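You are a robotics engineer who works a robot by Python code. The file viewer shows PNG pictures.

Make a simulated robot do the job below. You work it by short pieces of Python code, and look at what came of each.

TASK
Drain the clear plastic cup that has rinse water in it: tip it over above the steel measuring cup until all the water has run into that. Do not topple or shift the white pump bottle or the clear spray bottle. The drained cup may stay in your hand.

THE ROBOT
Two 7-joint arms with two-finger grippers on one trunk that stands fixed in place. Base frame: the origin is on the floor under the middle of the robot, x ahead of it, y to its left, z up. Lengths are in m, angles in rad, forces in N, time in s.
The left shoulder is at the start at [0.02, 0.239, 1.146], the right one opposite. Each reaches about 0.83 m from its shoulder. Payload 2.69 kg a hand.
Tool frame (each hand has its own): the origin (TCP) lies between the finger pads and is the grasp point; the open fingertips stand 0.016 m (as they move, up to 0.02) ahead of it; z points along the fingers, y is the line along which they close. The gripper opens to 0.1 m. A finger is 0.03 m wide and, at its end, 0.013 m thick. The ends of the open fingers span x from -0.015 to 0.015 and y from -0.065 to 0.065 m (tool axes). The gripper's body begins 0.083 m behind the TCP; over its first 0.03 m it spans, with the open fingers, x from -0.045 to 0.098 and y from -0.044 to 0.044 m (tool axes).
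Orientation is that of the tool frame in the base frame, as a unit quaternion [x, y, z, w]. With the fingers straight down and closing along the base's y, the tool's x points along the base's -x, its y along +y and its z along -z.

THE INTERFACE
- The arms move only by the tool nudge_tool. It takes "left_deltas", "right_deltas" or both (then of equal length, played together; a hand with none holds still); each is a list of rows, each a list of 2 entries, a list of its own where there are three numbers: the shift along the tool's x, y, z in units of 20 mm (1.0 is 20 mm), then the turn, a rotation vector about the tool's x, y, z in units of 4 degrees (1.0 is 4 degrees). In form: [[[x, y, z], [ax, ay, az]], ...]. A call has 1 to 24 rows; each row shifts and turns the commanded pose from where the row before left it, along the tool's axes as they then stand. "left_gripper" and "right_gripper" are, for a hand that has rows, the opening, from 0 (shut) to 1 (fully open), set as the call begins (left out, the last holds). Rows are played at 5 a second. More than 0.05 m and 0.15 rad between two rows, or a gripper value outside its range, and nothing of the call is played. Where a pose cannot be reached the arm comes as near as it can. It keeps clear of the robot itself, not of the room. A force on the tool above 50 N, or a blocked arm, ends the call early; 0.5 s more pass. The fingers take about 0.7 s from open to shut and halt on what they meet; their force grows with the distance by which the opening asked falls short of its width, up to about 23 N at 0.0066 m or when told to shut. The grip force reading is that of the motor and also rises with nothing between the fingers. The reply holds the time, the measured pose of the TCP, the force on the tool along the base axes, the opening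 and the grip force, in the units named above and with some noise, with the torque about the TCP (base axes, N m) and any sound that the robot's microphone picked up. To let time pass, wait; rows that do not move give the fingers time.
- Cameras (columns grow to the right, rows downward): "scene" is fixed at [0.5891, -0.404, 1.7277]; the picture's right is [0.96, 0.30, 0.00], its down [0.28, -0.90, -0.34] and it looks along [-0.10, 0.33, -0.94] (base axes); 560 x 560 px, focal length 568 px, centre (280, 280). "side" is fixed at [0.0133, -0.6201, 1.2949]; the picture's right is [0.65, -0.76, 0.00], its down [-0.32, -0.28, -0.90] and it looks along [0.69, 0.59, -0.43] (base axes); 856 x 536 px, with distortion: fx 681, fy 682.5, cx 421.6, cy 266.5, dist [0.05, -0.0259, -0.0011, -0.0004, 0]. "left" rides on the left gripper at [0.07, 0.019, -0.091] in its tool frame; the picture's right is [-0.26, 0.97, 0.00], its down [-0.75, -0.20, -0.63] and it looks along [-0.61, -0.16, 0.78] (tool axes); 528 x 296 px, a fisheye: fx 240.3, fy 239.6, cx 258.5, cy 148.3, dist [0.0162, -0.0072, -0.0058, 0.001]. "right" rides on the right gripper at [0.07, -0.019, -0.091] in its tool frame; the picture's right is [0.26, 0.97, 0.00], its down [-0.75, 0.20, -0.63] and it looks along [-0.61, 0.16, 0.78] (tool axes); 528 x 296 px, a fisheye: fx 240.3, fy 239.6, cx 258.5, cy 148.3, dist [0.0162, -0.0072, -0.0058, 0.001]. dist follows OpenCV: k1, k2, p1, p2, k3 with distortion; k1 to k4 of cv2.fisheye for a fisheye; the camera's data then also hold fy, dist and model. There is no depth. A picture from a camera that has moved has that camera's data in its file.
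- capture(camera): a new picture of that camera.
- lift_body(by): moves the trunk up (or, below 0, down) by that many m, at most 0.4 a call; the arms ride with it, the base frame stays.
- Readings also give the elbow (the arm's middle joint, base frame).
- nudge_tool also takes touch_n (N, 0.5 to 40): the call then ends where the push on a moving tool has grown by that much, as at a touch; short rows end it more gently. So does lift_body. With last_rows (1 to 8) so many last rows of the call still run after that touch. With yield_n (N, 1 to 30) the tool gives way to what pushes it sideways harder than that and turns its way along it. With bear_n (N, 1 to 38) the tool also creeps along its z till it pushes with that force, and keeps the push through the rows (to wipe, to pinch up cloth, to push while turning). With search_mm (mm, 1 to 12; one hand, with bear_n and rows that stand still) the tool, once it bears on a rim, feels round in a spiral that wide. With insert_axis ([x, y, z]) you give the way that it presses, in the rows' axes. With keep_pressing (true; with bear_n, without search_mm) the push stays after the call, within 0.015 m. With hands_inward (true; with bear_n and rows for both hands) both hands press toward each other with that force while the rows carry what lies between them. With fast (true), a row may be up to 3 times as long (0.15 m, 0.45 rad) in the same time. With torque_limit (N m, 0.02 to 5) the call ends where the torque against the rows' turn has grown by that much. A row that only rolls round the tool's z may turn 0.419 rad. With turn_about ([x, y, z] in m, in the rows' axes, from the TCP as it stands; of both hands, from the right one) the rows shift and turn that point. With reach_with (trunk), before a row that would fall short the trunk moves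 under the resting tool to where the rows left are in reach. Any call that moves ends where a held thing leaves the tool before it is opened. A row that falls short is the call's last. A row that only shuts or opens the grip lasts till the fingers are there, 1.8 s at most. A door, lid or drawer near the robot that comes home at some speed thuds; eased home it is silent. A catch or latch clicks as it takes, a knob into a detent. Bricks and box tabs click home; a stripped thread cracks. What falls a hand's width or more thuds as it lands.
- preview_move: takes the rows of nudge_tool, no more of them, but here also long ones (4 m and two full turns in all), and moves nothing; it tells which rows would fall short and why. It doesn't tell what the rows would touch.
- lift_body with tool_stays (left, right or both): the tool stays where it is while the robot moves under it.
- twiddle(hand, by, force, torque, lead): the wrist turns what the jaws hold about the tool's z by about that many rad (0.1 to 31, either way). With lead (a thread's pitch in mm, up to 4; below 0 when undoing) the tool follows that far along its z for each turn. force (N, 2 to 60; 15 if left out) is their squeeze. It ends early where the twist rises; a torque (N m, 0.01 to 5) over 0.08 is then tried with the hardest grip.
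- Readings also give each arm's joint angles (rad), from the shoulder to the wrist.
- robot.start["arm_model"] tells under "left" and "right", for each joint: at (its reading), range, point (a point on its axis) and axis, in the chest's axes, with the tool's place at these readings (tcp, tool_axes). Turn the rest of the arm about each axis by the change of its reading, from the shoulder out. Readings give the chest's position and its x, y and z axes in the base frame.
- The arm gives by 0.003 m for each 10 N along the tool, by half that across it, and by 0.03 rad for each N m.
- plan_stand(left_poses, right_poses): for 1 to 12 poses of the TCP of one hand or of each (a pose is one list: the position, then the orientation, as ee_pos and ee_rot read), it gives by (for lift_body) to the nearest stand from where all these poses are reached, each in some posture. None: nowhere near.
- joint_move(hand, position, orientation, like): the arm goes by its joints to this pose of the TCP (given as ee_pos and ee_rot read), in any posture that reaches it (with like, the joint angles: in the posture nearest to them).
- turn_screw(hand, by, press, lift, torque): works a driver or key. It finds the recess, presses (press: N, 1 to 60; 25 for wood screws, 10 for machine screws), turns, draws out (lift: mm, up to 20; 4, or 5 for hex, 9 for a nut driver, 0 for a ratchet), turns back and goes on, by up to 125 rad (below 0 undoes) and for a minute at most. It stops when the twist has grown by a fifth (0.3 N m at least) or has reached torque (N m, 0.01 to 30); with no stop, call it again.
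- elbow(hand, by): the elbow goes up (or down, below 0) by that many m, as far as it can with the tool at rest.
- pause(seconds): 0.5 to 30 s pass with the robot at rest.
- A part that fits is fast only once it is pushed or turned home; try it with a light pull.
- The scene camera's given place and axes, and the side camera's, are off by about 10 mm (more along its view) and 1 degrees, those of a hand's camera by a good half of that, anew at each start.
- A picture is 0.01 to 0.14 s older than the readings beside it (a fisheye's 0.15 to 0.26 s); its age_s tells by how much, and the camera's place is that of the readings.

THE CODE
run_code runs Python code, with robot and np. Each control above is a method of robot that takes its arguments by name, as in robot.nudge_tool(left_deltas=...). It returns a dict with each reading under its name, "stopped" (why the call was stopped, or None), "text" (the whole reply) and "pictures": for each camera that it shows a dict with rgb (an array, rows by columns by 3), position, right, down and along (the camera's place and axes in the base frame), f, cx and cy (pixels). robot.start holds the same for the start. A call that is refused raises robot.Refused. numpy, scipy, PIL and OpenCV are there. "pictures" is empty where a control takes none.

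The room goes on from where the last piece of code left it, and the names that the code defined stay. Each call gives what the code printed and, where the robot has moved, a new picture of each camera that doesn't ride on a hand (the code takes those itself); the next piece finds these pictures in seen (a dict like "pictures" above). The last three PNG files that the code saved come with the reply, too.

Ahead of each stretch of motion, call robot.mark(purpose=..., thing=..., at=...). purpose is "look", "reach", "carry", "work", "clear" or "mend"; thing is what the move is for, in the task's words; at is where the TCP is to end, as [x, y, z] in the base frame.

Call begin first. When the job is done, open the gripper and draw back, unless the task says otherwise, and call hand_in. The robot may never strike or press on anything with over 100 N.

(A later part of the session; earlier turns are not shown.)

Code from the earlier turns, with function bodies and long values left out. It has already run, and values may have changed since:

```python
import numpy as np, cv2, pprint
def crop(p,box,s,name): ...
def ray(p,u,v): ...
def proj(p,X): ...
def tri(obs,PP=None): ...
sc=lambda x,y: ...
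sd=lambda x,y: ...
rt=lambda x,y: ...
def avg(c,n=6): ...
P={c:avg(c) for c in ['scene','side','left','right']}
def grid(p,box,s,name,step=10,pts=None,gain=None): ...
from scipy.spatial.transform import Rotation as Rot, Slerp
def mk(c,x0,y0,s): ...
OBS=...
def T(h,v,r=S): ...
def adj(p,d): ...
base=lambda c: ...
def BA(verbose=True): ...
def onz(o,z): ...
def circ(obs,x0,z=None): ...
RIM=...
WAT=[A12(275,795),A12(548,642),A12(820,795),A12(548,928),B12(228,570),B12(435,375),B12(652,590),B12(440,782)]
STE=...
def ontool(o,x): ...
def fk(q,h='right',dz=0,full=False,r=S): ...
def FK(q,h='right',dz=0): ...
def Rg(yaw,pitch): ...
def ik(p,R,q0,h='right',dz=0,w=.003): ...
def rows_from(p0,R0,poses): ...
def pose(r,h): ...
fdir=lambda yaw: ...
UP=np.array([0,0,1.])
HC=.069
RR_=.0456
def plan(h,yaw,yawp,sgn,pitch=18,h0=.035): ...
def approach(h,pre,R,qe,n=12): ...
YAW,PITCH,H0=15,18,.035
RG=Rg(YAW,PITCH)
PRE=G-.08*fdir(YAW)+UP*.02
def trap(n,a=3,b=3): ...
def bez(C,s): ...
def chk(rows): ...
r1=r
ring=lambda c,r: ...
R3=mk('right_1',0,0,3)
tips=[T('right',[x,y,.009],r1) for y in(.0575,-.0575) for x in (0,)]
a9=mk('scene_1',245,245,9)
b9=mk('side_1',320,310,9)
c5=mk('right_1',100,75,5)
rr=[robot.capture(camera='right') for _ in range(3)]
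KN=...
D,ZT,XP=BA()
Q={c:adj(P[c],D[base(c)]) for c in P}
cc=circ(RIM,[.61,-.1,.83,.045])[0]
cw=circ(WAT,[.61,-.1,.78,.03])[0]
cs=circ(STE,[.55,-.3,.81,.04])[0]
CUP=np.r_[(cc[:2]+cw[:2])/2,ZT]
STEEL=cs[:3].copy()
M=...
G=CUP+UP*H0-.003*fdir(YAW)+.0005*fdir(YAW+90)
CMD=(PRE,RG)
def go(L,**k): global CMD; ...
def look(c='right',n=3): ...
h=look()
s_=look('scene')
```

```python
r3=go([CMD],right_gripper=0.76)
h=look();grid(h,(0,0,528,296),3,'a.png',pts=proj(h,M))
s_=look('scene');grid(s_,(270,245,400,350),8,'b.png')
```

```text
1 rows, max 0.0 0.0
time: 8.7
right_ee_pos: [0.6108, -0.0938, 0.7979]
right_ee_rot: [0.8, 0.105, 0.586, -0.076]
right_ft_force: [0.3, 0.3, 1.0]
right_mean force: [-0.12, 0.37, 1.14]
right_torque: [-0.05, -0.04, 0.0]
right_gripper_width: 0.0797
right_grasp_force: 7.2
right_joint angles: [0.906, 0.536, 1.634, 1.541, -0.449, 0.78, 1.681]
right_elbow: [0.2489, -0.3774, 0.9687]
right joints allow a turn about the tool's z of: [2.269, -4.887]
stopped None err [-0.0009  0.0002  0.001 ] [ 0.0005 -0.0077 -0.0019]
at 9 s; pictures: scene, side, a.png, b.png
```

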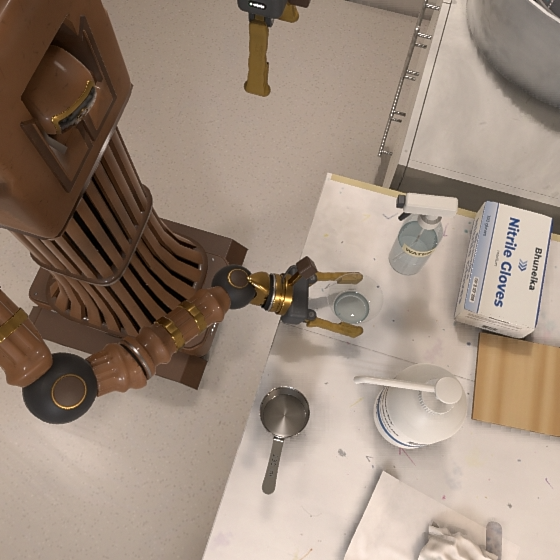

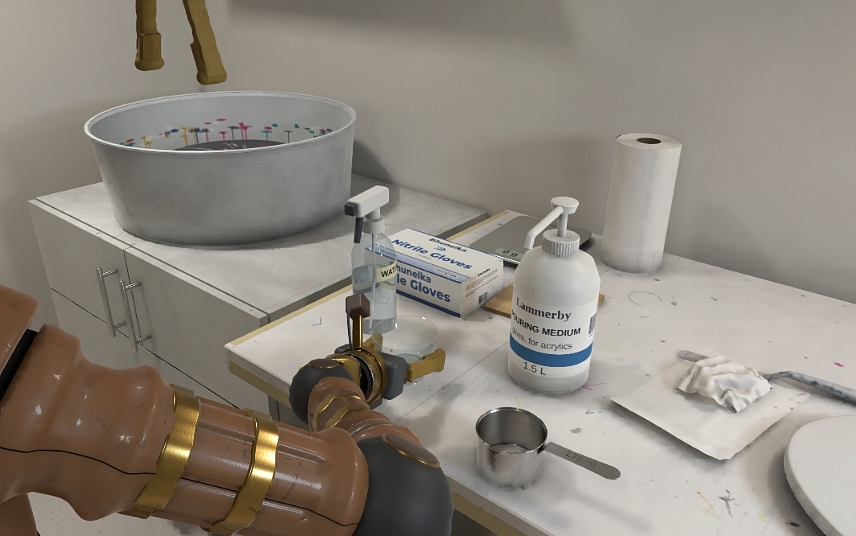

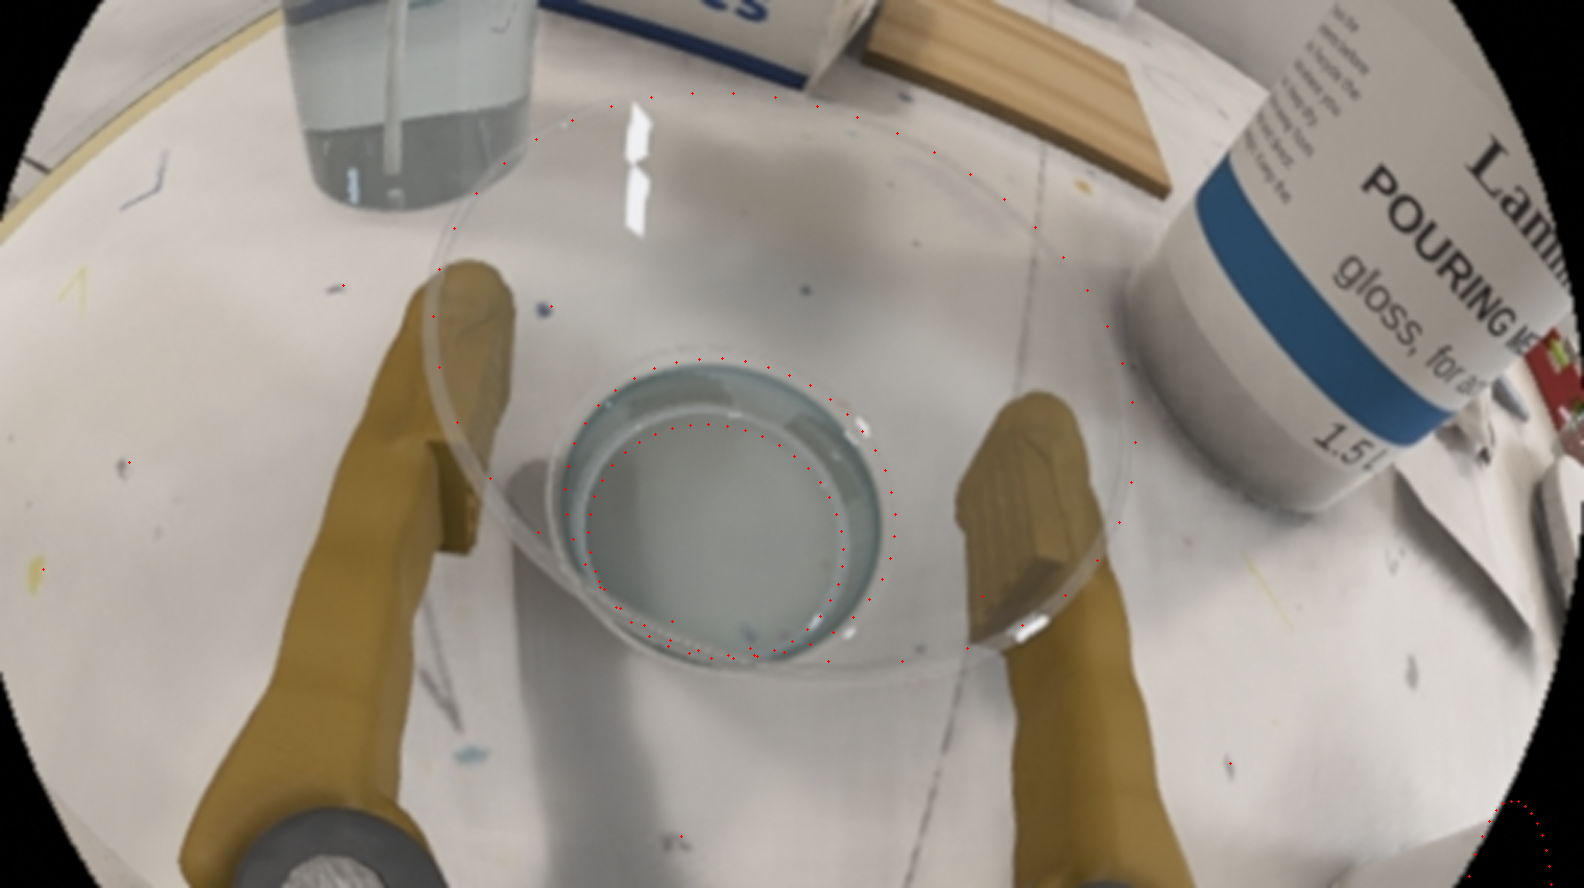

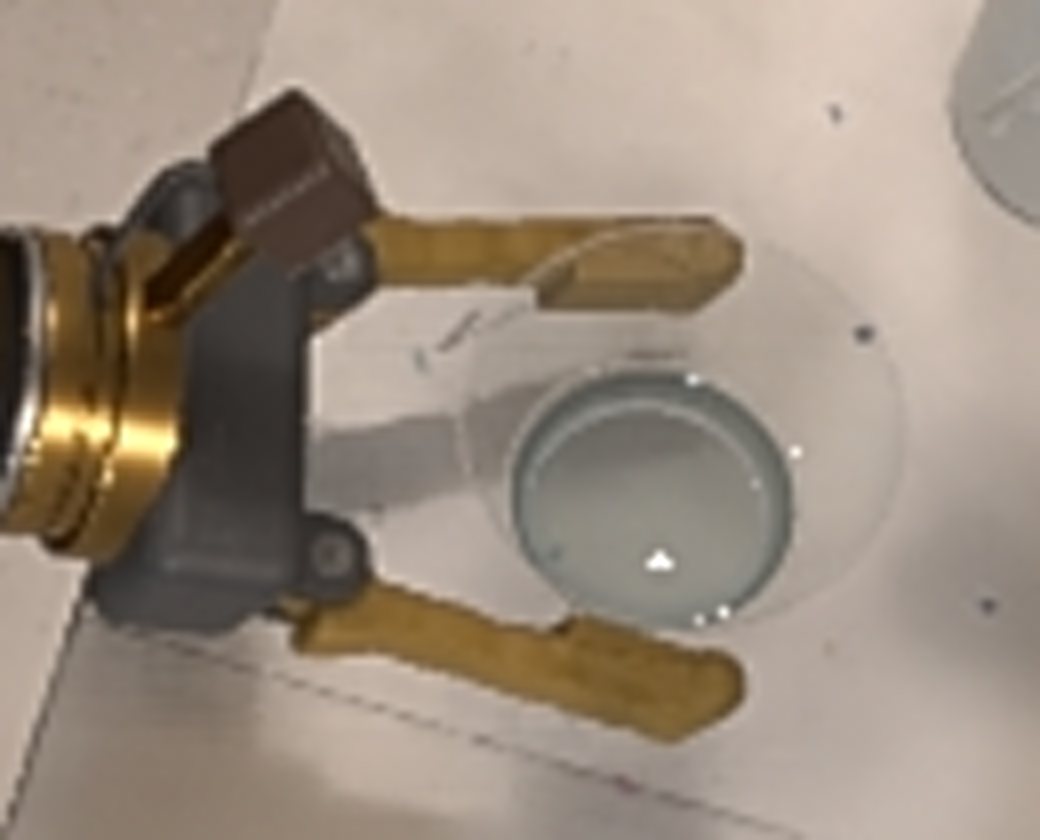

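```python
H3=h
pg,Rgm=pose(r3,'right');Ri=Rgm.inv()
RIMC=Ri.apply(CUP+UP*.070-pg);AX=Ri.apply(UP);RR_=.046
cup_t=Ri.apply(np.vstack([ring(CUP+UP*z,.026+.28*z) for z in np.linspace(0,.07,15)])-pg)
Mt=Ri.apply(np.vstack([ring(CUP,.026),ring(CUP+UP*.07,RR_)])-pg)
fing=np.array([[x,sg*(.044+(z+.08)*.13),z] for x in np.linspace(-.015,.015,5) for z in np.linspace(-.08,.02,21) for sg in(1,-1)])
body=np.array([[x,y,z] for x in np.linspace(-.045,.098,10) for y in (-.044,0,.044) for z in(-.083,-.1,-.113)])
def clr(p,R,pts):
    X=p+R.apply(pts);rr=np.linalg.norm(X[:,:2]-STEEL[:2],axis=1)
    d=np.hypot(np.maximum(rr-.04,0),np.maximum(X[:,2]-STEEL[2],0))
    dh=np.linalg.norm(np.maximum(np.abs(X-[.563,-.385,.808])-[.012,.043,.005],0),axis=1)
    return min(d.min(),dh.min())
# water held against tilt
g=np.mgrid[-.046:.046:.001,-.046:.046:.001,.0005:.07:.001].reshape(3,-1).T;g=g[np.hypot(g[:,0],g[:,1])<.0255+.28*g[:,2]]
print('ml now',(g[:,2]<.0174).sum()/1000,[(t,((g[:,2]-.07)*np.cos(np.radians(t))-(g[:,0]-.045)*np.sin(np.radians(t))<0).sum()/1000) for t in range(40,80,5)])
YP=10
def pour(ph):
    R=Rg(YP,PITCH)*Rot.from_rotvec([0,0,-np.radians(ph)])
    a=R.apply(AX);d=-UP+a*a[2];d/=np.linalg.norm(d);dh=np.r_[a[:2],0];dh/=np.linalg.norm(dh)
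    hl=np.interp(ph,[15,25,40,50,60,70,80,95,130],[.083,.074,.059,.049,.040,.033,.028,.023,.020]);off=np.interp(ph,[15,70,100,130],[.013,.013,.008,.004])
    return STEEL+UP*hl-off*dh-R.apply(RIMC)-RR_*d,R
for ph in [15,25,40,50,55,60,70,80,95,110,130]:
    p,R=pour(ph);print(ph,np.degrees(np.arccos(R.apply(AX)[2])).round(1),p.round(3),[round(clr(p,R,x),3) for x in(cup_t,fing,body)])
pe,Re=pour(20);CAR=[]
for s in trap(20,4,5):
    u=np.clip((s-.6)/.4,0,1)
    CAR.append((bez([G,G+UP*.085,[.575,-.22,.895],pe],s),Rg(YAW+(YP-YAW)*s,PITCH)*Rot.from_rotvec([0,0,-np.radians(20*u**1.5)])))
for p,R in CAR:print(p.round(3),[round(clr(p,R,x),3) for x in(cup_t,fing,body)],'pump',(np.linalg.norm((p+R.apply(cup_t))[:,:2]-[.749,-.24],axis=1).min()-.058).round(3),np.linalg.norm(p+R.apply(np.vstack([cup_t,body]))-XP['nozzle'],axis=1).min().round(3))
print(robot.preview_move(right_deltas=rows_from(*CMD,CAR[1::2]+[pour(x) for x in range(30,131,10)]))['text'])
```

```text
ml now 41.641 [(40, np.float64(105.577)), (45, np.float64(83.071)), (50, np.float64(61.025)), (55, np.float64(41.844)), (60, np.float64(26.04)), (65, np.float64(13.479)), (70, np.float64(4.333)), (75, np.float64(0.0))]
15 14.2 [ 0.564 -0.367  0.874] [np.float64(0.02), np.float64(0.027), np.float64(0.074)]
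25 23.7 [ 0.567 -0.369  0.874] [np.float64(0.018), np.float64(0.019), np.float64(0.075)]
40 37.9 [ 0.571 -0.37   0.873] [np.float64(0.016), np.float64(0.008), np.float64(0.076)]
50 47.4 [ 0.573 -0.369  0.872] [np.float64(0.016), np.float64(0.002), np.float64(0.075)]
55 52.1 [ 0.574 -0.367  0.872] [np.float64(0.018), np.float64(0.001), np.float64(0.074)]
60 56.8 [ 0.575 -0.366  0.872] [np.float64(0.019), np.float64(0.0), np.float64(0.073)]
70 66.1 [ 0.576 -0.361  0.874] [np.float64(0.024), np.float64(0.001), np.float64(0.071)]
80 75.4 [ 0.575 -0.354  0.877] [np.float64(0.028), np.float64(0.003), np.float64(0.068)]
95 89.1 [ 0.573 -0.342  0.881] [np.float64(0.023), np.float64(0.007), np.float64(0.066)]
110 102.4 [ 0.569 -0.329  0.887] [np.float64(0.022), np.float64(0.013), np.float64(0.065)]
130 119.2 [ 0.561 -0.312  0.891] [np.float64(0.02), np.float64(0.021), np.float64(0.068)]
[ 0.612 -0.094  0.8  ] [np.float64(0.132), np.float64(0.105), np.float64(0.102)] pump 0.094 0.148
[ 0.612 -0.095  0.806] [np.float64(0.133), np.float64(0.105), np.float64(0.102)] pump 0.094 0.144
[ 0.611 -0.096  0.815] [np.float64(0.134), np.float64(0.104), np.float64(0.101)] pump 0.093 0.139
[ 0.61  -0.1    0.826] [np.float64(0.133), np.float64(0.102), np.float64(0.098)] pump 0.091 0.132
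[ 0.608 -0.107  0.838] [np.float64(0.129), np.float64(0.099), np.float64(0.092)] pump 0.087 0.123
[ 0.605 -0.117  0.849] [np.float64(0.121), np.float64(0.094), np.float64(0.086)] pump 0.082 0.114
[ 0.602 -0.13   0.858] [np.float64(0.111), np.float64(0.087), np.float64(0.078)] pump 0.076 0.105
[ 0.599 -0.145  0.865] [np.float64(0.099), np.float64(0.079), np.float64(0.07)] pump 0.071 0.097
[ 0.595 -0.162  0.872] [np.float64(0.084), np.float64(0.07), np.float64(0.063)] pump 0.065 0.09
[ 0.591 -0.18   0.876] [np.float64(0.067), np.float64(0.062), np.float64(0.058)] pump 0.061 0.086
[ 0.587 -0.201  0.88 ] [np.float64(0.051), np.float64(0.056), np.float64(0.055)] pump 0.059 0.087
[ 0.583 -0.223  0.882] [np.float64(0.038), np.float64(0.053), np.float64(0.055)] pump 0.059 0.082
[ 0.579 -0.247  0.883] [np.float64(0.035), np.float64(0.053), np.float64(0.058)] pump 0.063 0.079
[ 0.576 -0.272  0.882] [np.float64(0.032), np.float64(0.056), np.float64(0.061)] pump 0.069 0.081
[ 0.572 -0.299  0.881] [np.float64(0.029), np.float64(0.045), np.float64(0.063)] pump 0.078 0.086
[ 0.57  -0.321  0.879] [np.float64(0.026), np.float64(0.035), np.float64(0.062)] pump 0.088 0.095
[ 0.568 -0.34   0.877] [np.float64(0.024), np.float64(0.03), np.float64(0.064)] pump 0.097 0.105
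[ 0.567 -0.354  0.876] [np.float64(0.021), np.float64(0.027), np.float64(0.068)] pump 0.105 0.114
[ 0.566 -0.363  0.874] [np.float64(0.019), np.float64(0.024), np.float64(0.072)] pump 0.11 0.12
[ 0.566 -0.368  0.874] [np.float64(0.018), np.float64(0.023), np.float64(0.074)] pump 0.113 0.124
every row is in reach
at 9 s; pictures: scene, side
```

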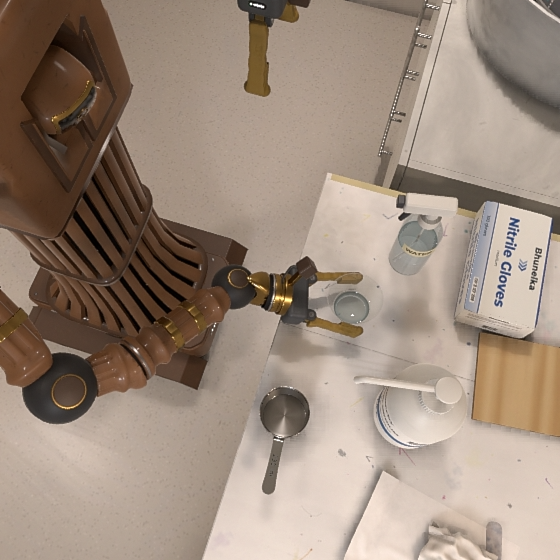

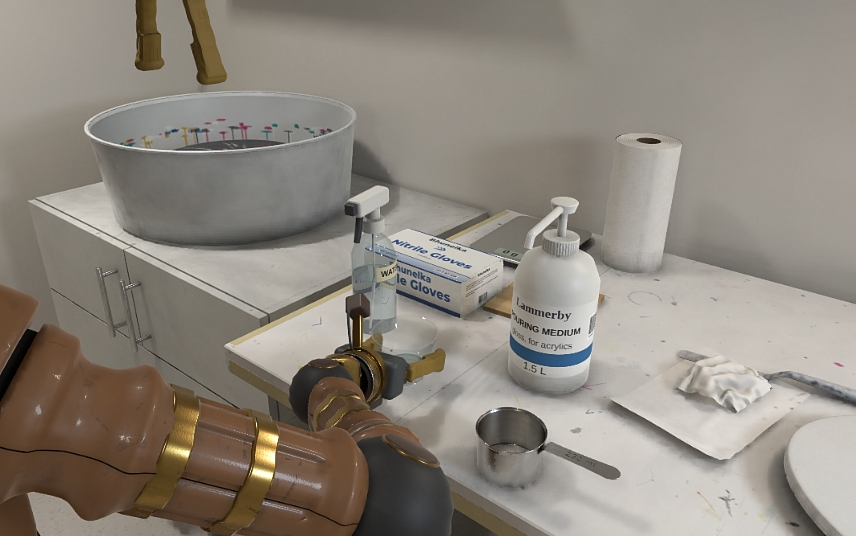

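```python
def pour(ph):
    R=Rg(YP,PITCH)*Rot.from_rotvec([0,0,-np.radians(ph)])
    a=R.apply(AX);d=-UP+a*a[2];d/=np.linalg.norm(d);dh=np.r_[a[:2],0];dh/=np.linalg.norm(dh)
    hl=np.interp(ph,[15,25,40,50,60,70,80,95,130],[.092,.083,.069,.060,.052,.045,.038,.031,.022]);off=np.interp(ph,[15,75,100,130],[.012,.012,.008,.004])
    return STEEL+UP*hl-off*dh-R.apply(RIMC)-RR_*d,R
print([round(clr(*pour(x),fing),3) for x in range(20,131,10)])
pe,Re=pour(20);CAR=[]
for s in trap(20,4,6):
    u=np.clip((s-.6)/.4,0,1)
    CAR.append((bez([G,G+UP*.09,[.575,-.22,.9],pe],s),Rg(YAW+(YP-YAW)*s,PITCH)*Rot.from_rotvec([0,0,-np.radians(20*u**1.5)])))
robot.mark(purpose='carry',thing='clear plastic cup with rinse water',at=pe.round(4).tolist())
r4=go(CAR)
p,R=pose(r4,'right');MM=np.vstack([p+R.apply(Mt),ring(STEEL,.04)])
h=look();grid(h,(0,0,528,296),3,'a.png',pts=proj(h,MM))
s_=look('scene');grid(s_,(200,370,340,510),7,'b.png',pts=proj(s_,MM))
d_=look('side');grid(d_,(440,300,660,510),5,'c.png',pts=proj(d_,MM))
```

```text
[np.float64(0.032), np.float64(0.024), np.float64(0.018), np.float64(0.013), np.float64(0.011), np.float64(0.011), np.float64(0.012), np.float64(0.015), np.float64(0.016), np.float64(0.018), np.float64(0.02), np.float64(0.023)]
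20 rows, max 0.0266 0.0552
time: 13.2
right_ee_pos: [0.5644, -0.3649, 0.884]
right_ee_rot: [0.78, 0.21, 0.587, 0.052]
right_ft_force: [0.4, -0.7, -0.9]
right_torque: [-0.01, 0.02, -0.03]
right_gripper_width: 0.0789
right_grasp_force: 7.6
right_joint angles: [1.0, 1.272, 1.628, 1.854, -0.494, 0.461, 1.564]
right_elbow: [0.1269, -0.5374, 1.083]
right joints allow a turn about the tool's z of: [2.269, -6.283]
stopped None err [-0.0014  0.0022  0.0013] [-0.0015 -0.0042  0.0008]
at 13 s; pictures: scene, side, a.png, b.png, c.png
```

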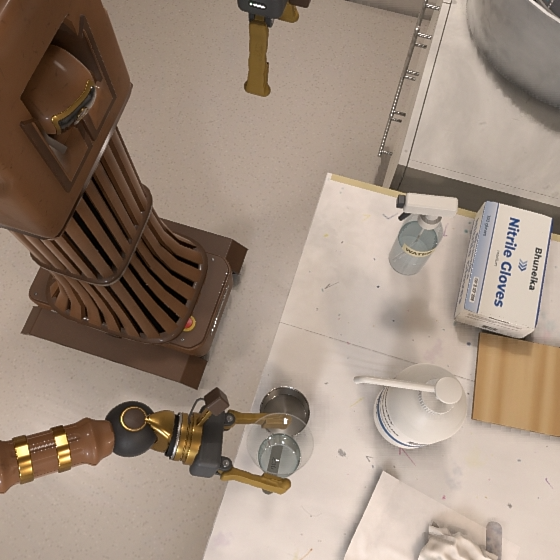

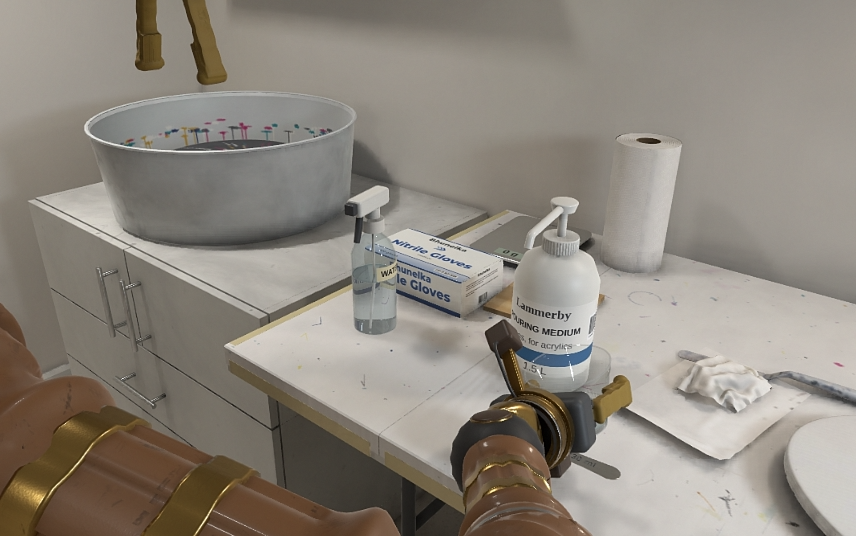

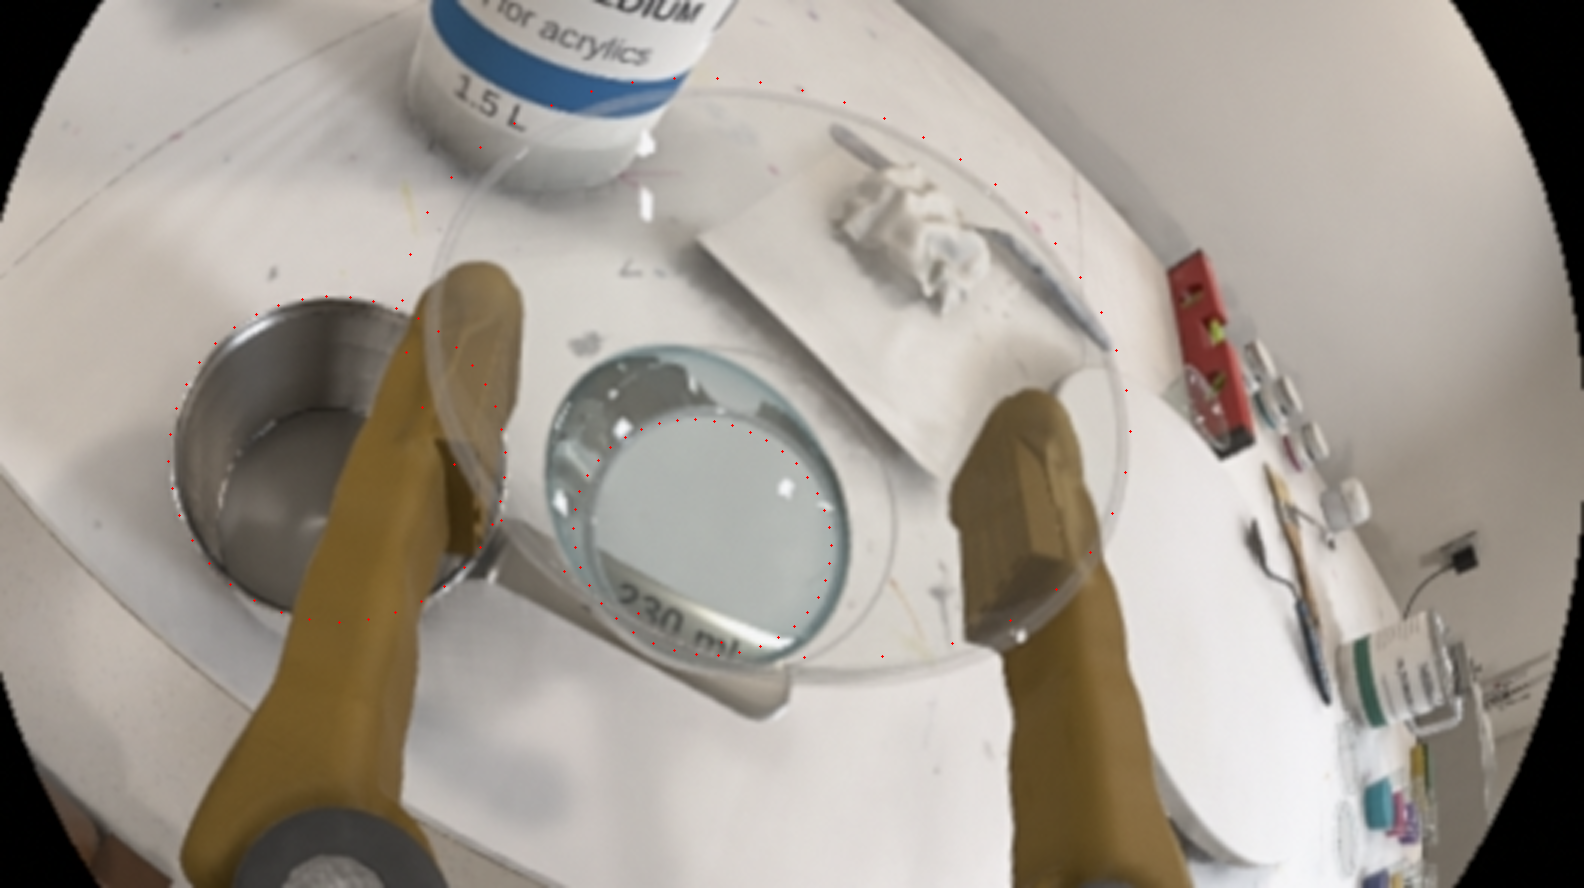

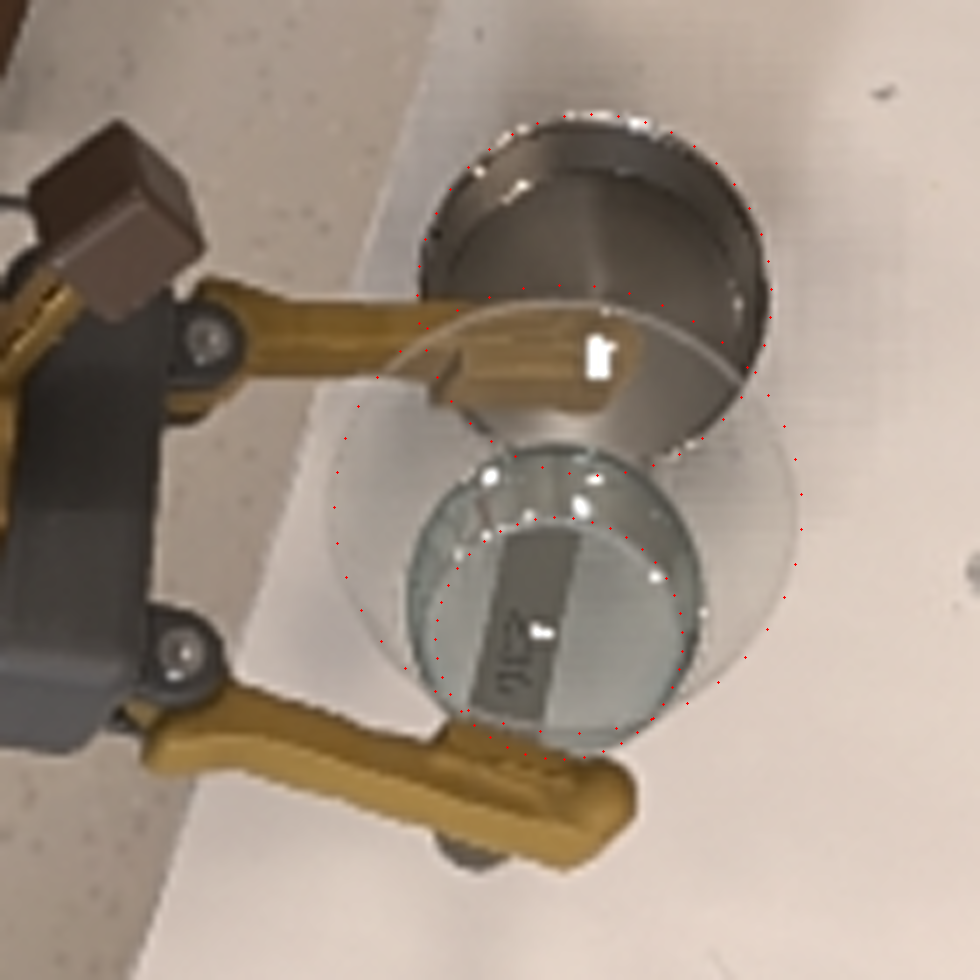

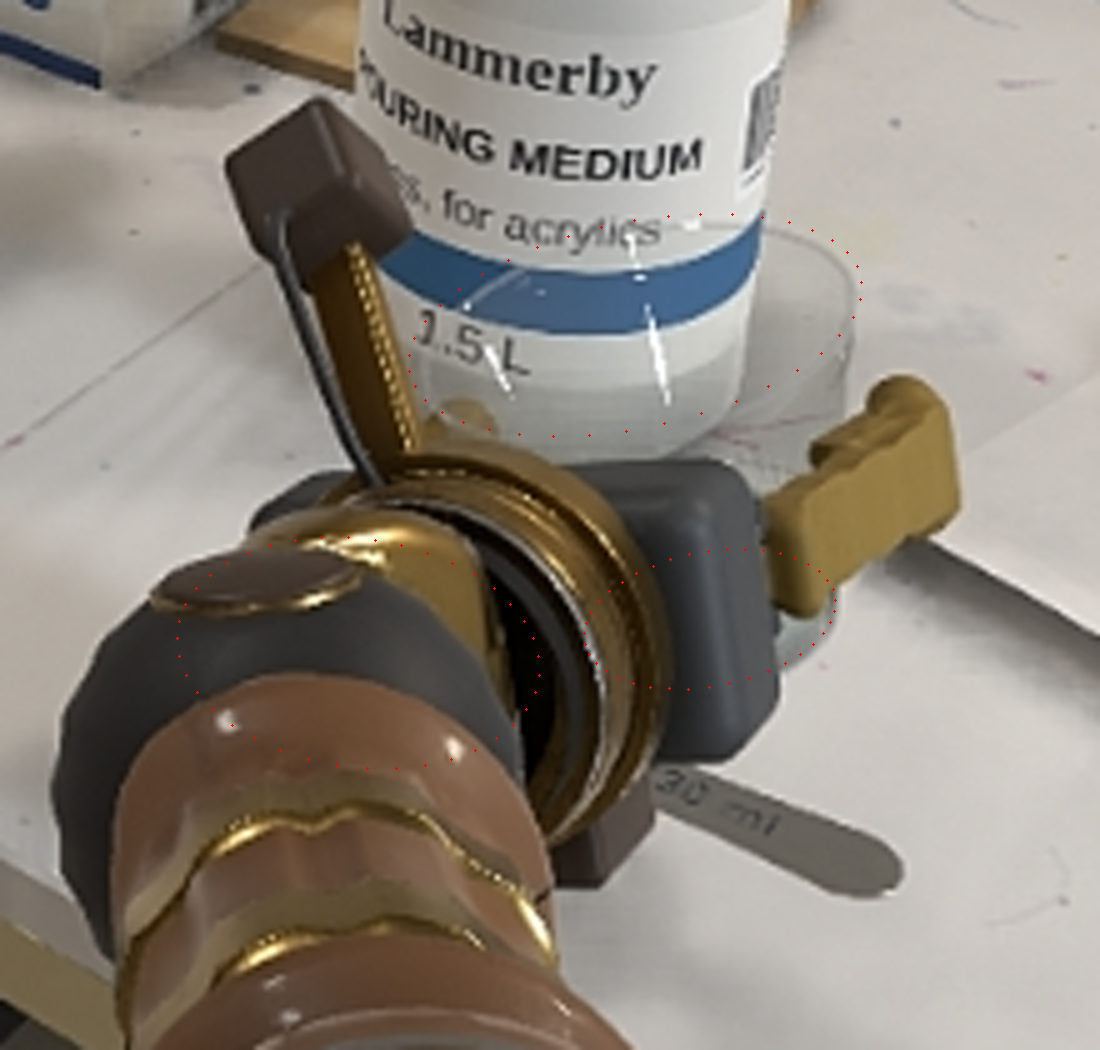

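```python
def pour2(ph):
    p,R=pour(ph);return p+np.array([0,.0015,0])*min(1,(ph-20)/25),R
steps=[2,4,6,6,5,4,3]+[2]*15+[2.5,2.5]
PH=20+np.cumsum(steps);print(PH)
L=[pour2(x) for x in PH]
print(robot.preview_move(right_deltas=rows_from(*CMD,L))['text'])
robot.mark(purpose='work',thing='pour the rinse water from the clear plastic cup into the steel measuring cup',at=pour2(130)[0].round(4).tolist())
r5=go(L)
def views(r):
    p,R=pose(r,'right')
    h=look('right',1);grid(h,(0,0,528,296),3,'a.png')
    s_=look('scene',1);grid(s_,(200,360,340,500),7,'b.png')
    d_=look('left',1);grid(d_,(60,70,200,190),7,'c.png')
views(r5)
```

```text
[22.  26.  32.  38.  43.  47.  50.  52.  54.  56.  58.  60.  62.  64.  66.  68.  70.  72.  74.  76.  78.  80.  82.5 85. ]
every row is in reach
24 rows, max 0.0021 0.1047
time: 18.4
right_ee_pos: [0.5737, -0.3482, 0.889]
right_ee_rot: [0.546, 0.594, 0.47, 0.358]
right_ft_force: [-0.5, 0.1, -0.1]
right_torque: [0.0, -0.01, -0.02]
right_gripper_width: 0.0789
right_grasp_force: 7.3
right_joint angles: [1.309, 1.222, 1.285, 1.862, -0.499, 0.534, 0.534]
right_elbow: [0.1511, -0.5332, 1.1027]
right joints allow a turn about the tool's z of: [3.491, -5.585]
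stopped None err [-0.0011  0.0007  0.0011] [ 0.0061 -0.0065  0.0004]
at 20 s; pictures: scene, side, a.png, b.png, c.png
```

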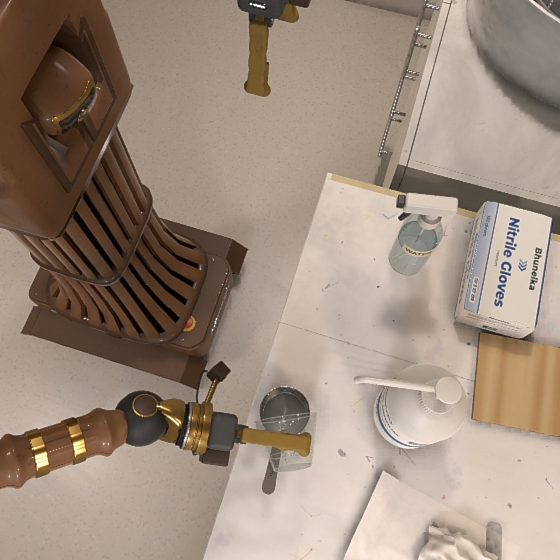

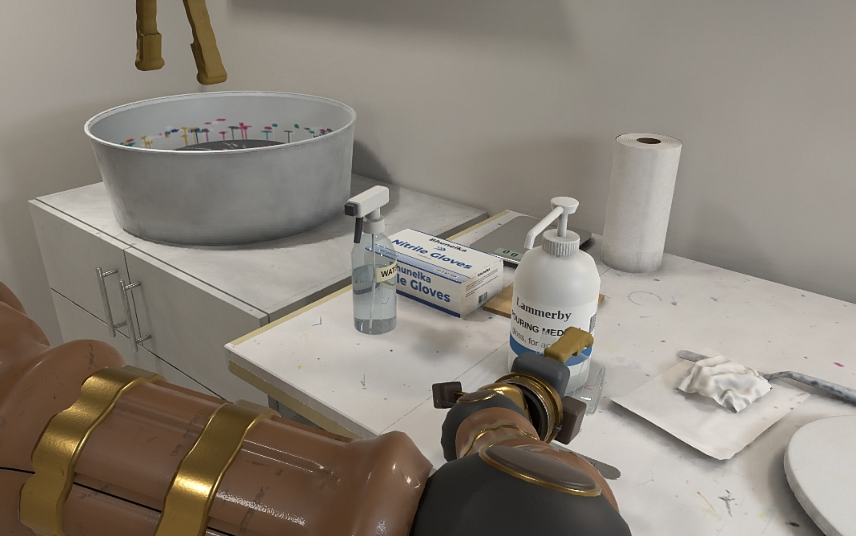

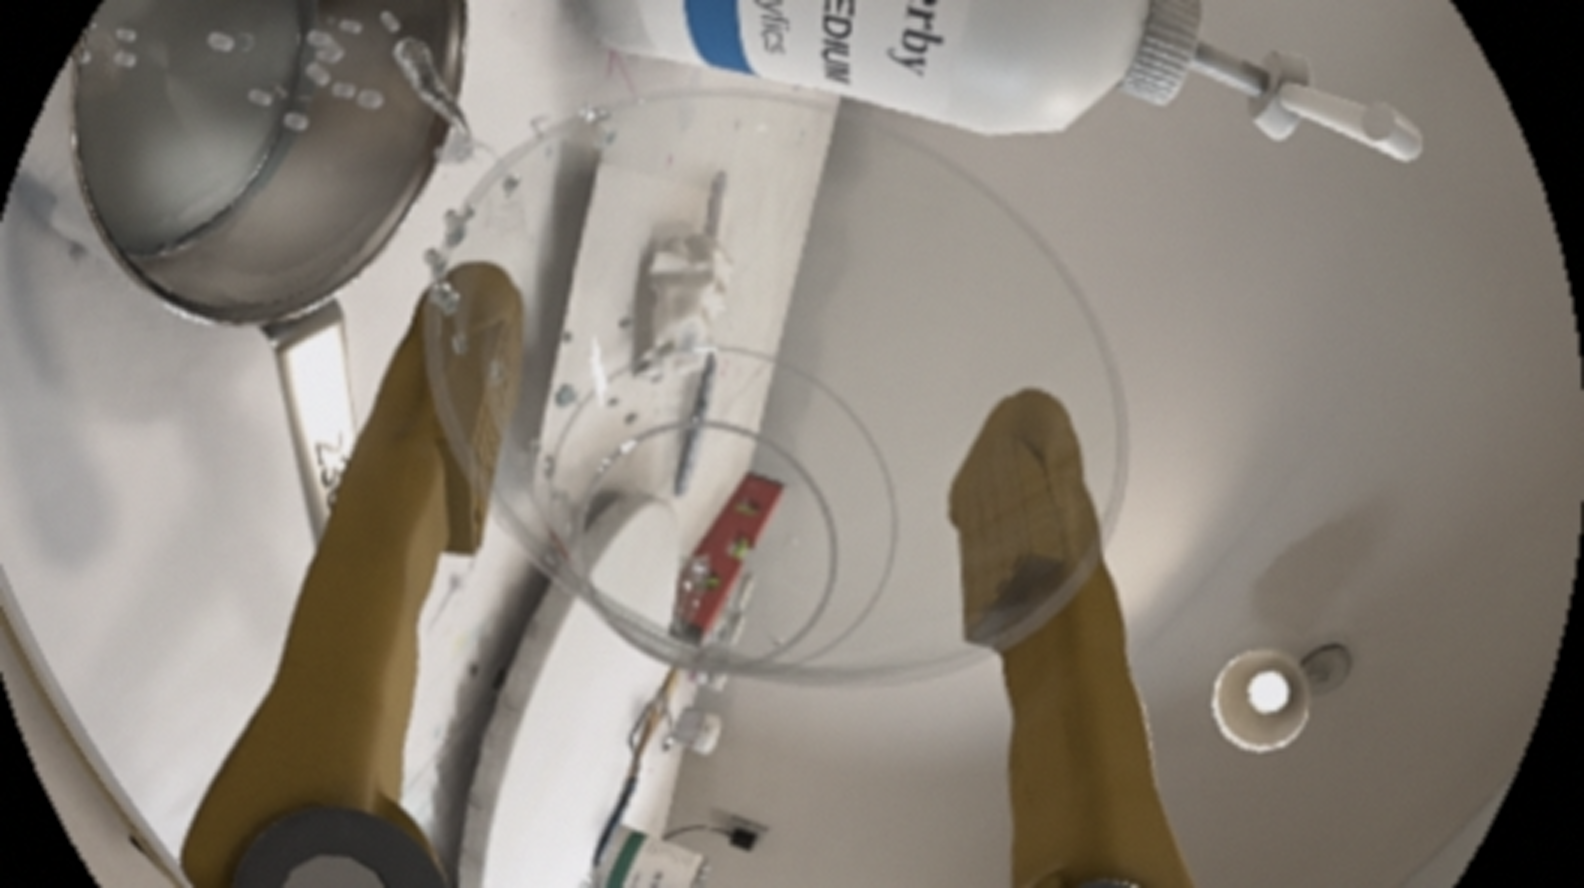

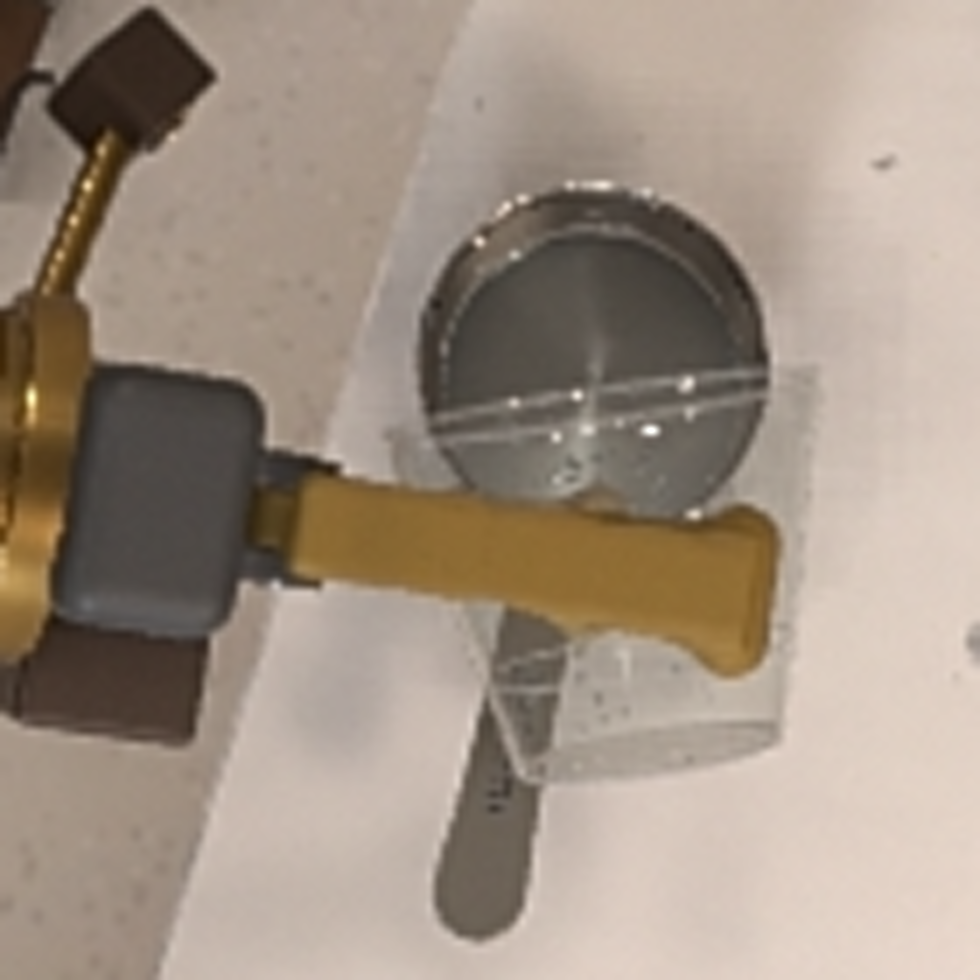

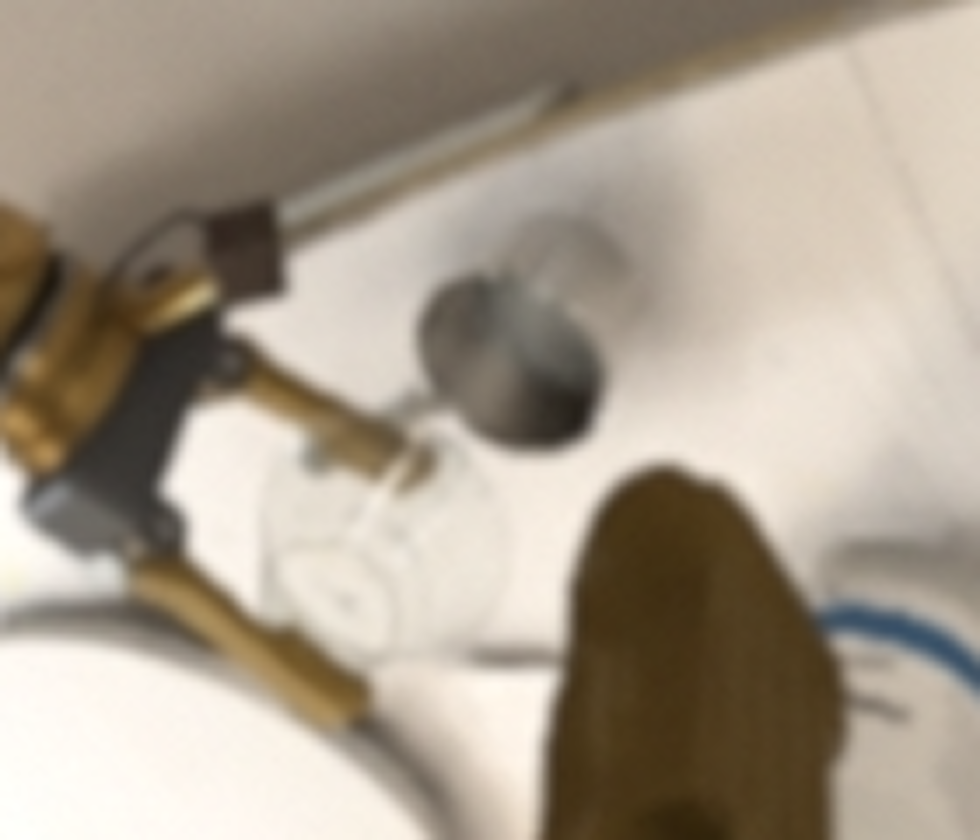

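```python
L=[pour2(85+45*s) for s in trap(9,2,3)]
assert 'every row' in robot.preview_move(right_deltas=rows_from(*CMD,L))['text']
r6=go(L+[L[-1]]*8)
views(r6)
```

```text
17 rows, max 0.0066 0.1208
time: 24.8
right_ee_pos: [0.5589, -0.3094, 0.8924]
right_ee_rot: [0.278, 0.758, 0.295, 0.51]
right_ft_force: [-0.9, 0.8, 0.5]
right_mean force: [0.37, -0.16, -0.27]
right_torque: [0.01, 0.02, 0.02]
right_gripper_width: 0.0789
right_grasp_force: 6.6
right_joint angles: [1.51, 1.154, 1.03, 1.972, -0.457, 0.707, -0.218]
right_elbow: [0.1737, -0.5209, 1.1209]
right joints allow a turn about the tool's z of: [4.189, -4.538]
stopped None err [-0.0017  0.0012 -0.0002] [ 0.0038 -0.0036 -0.0026]
at 25 s; pictures: scene, side, a.png, b.png, c.png
```

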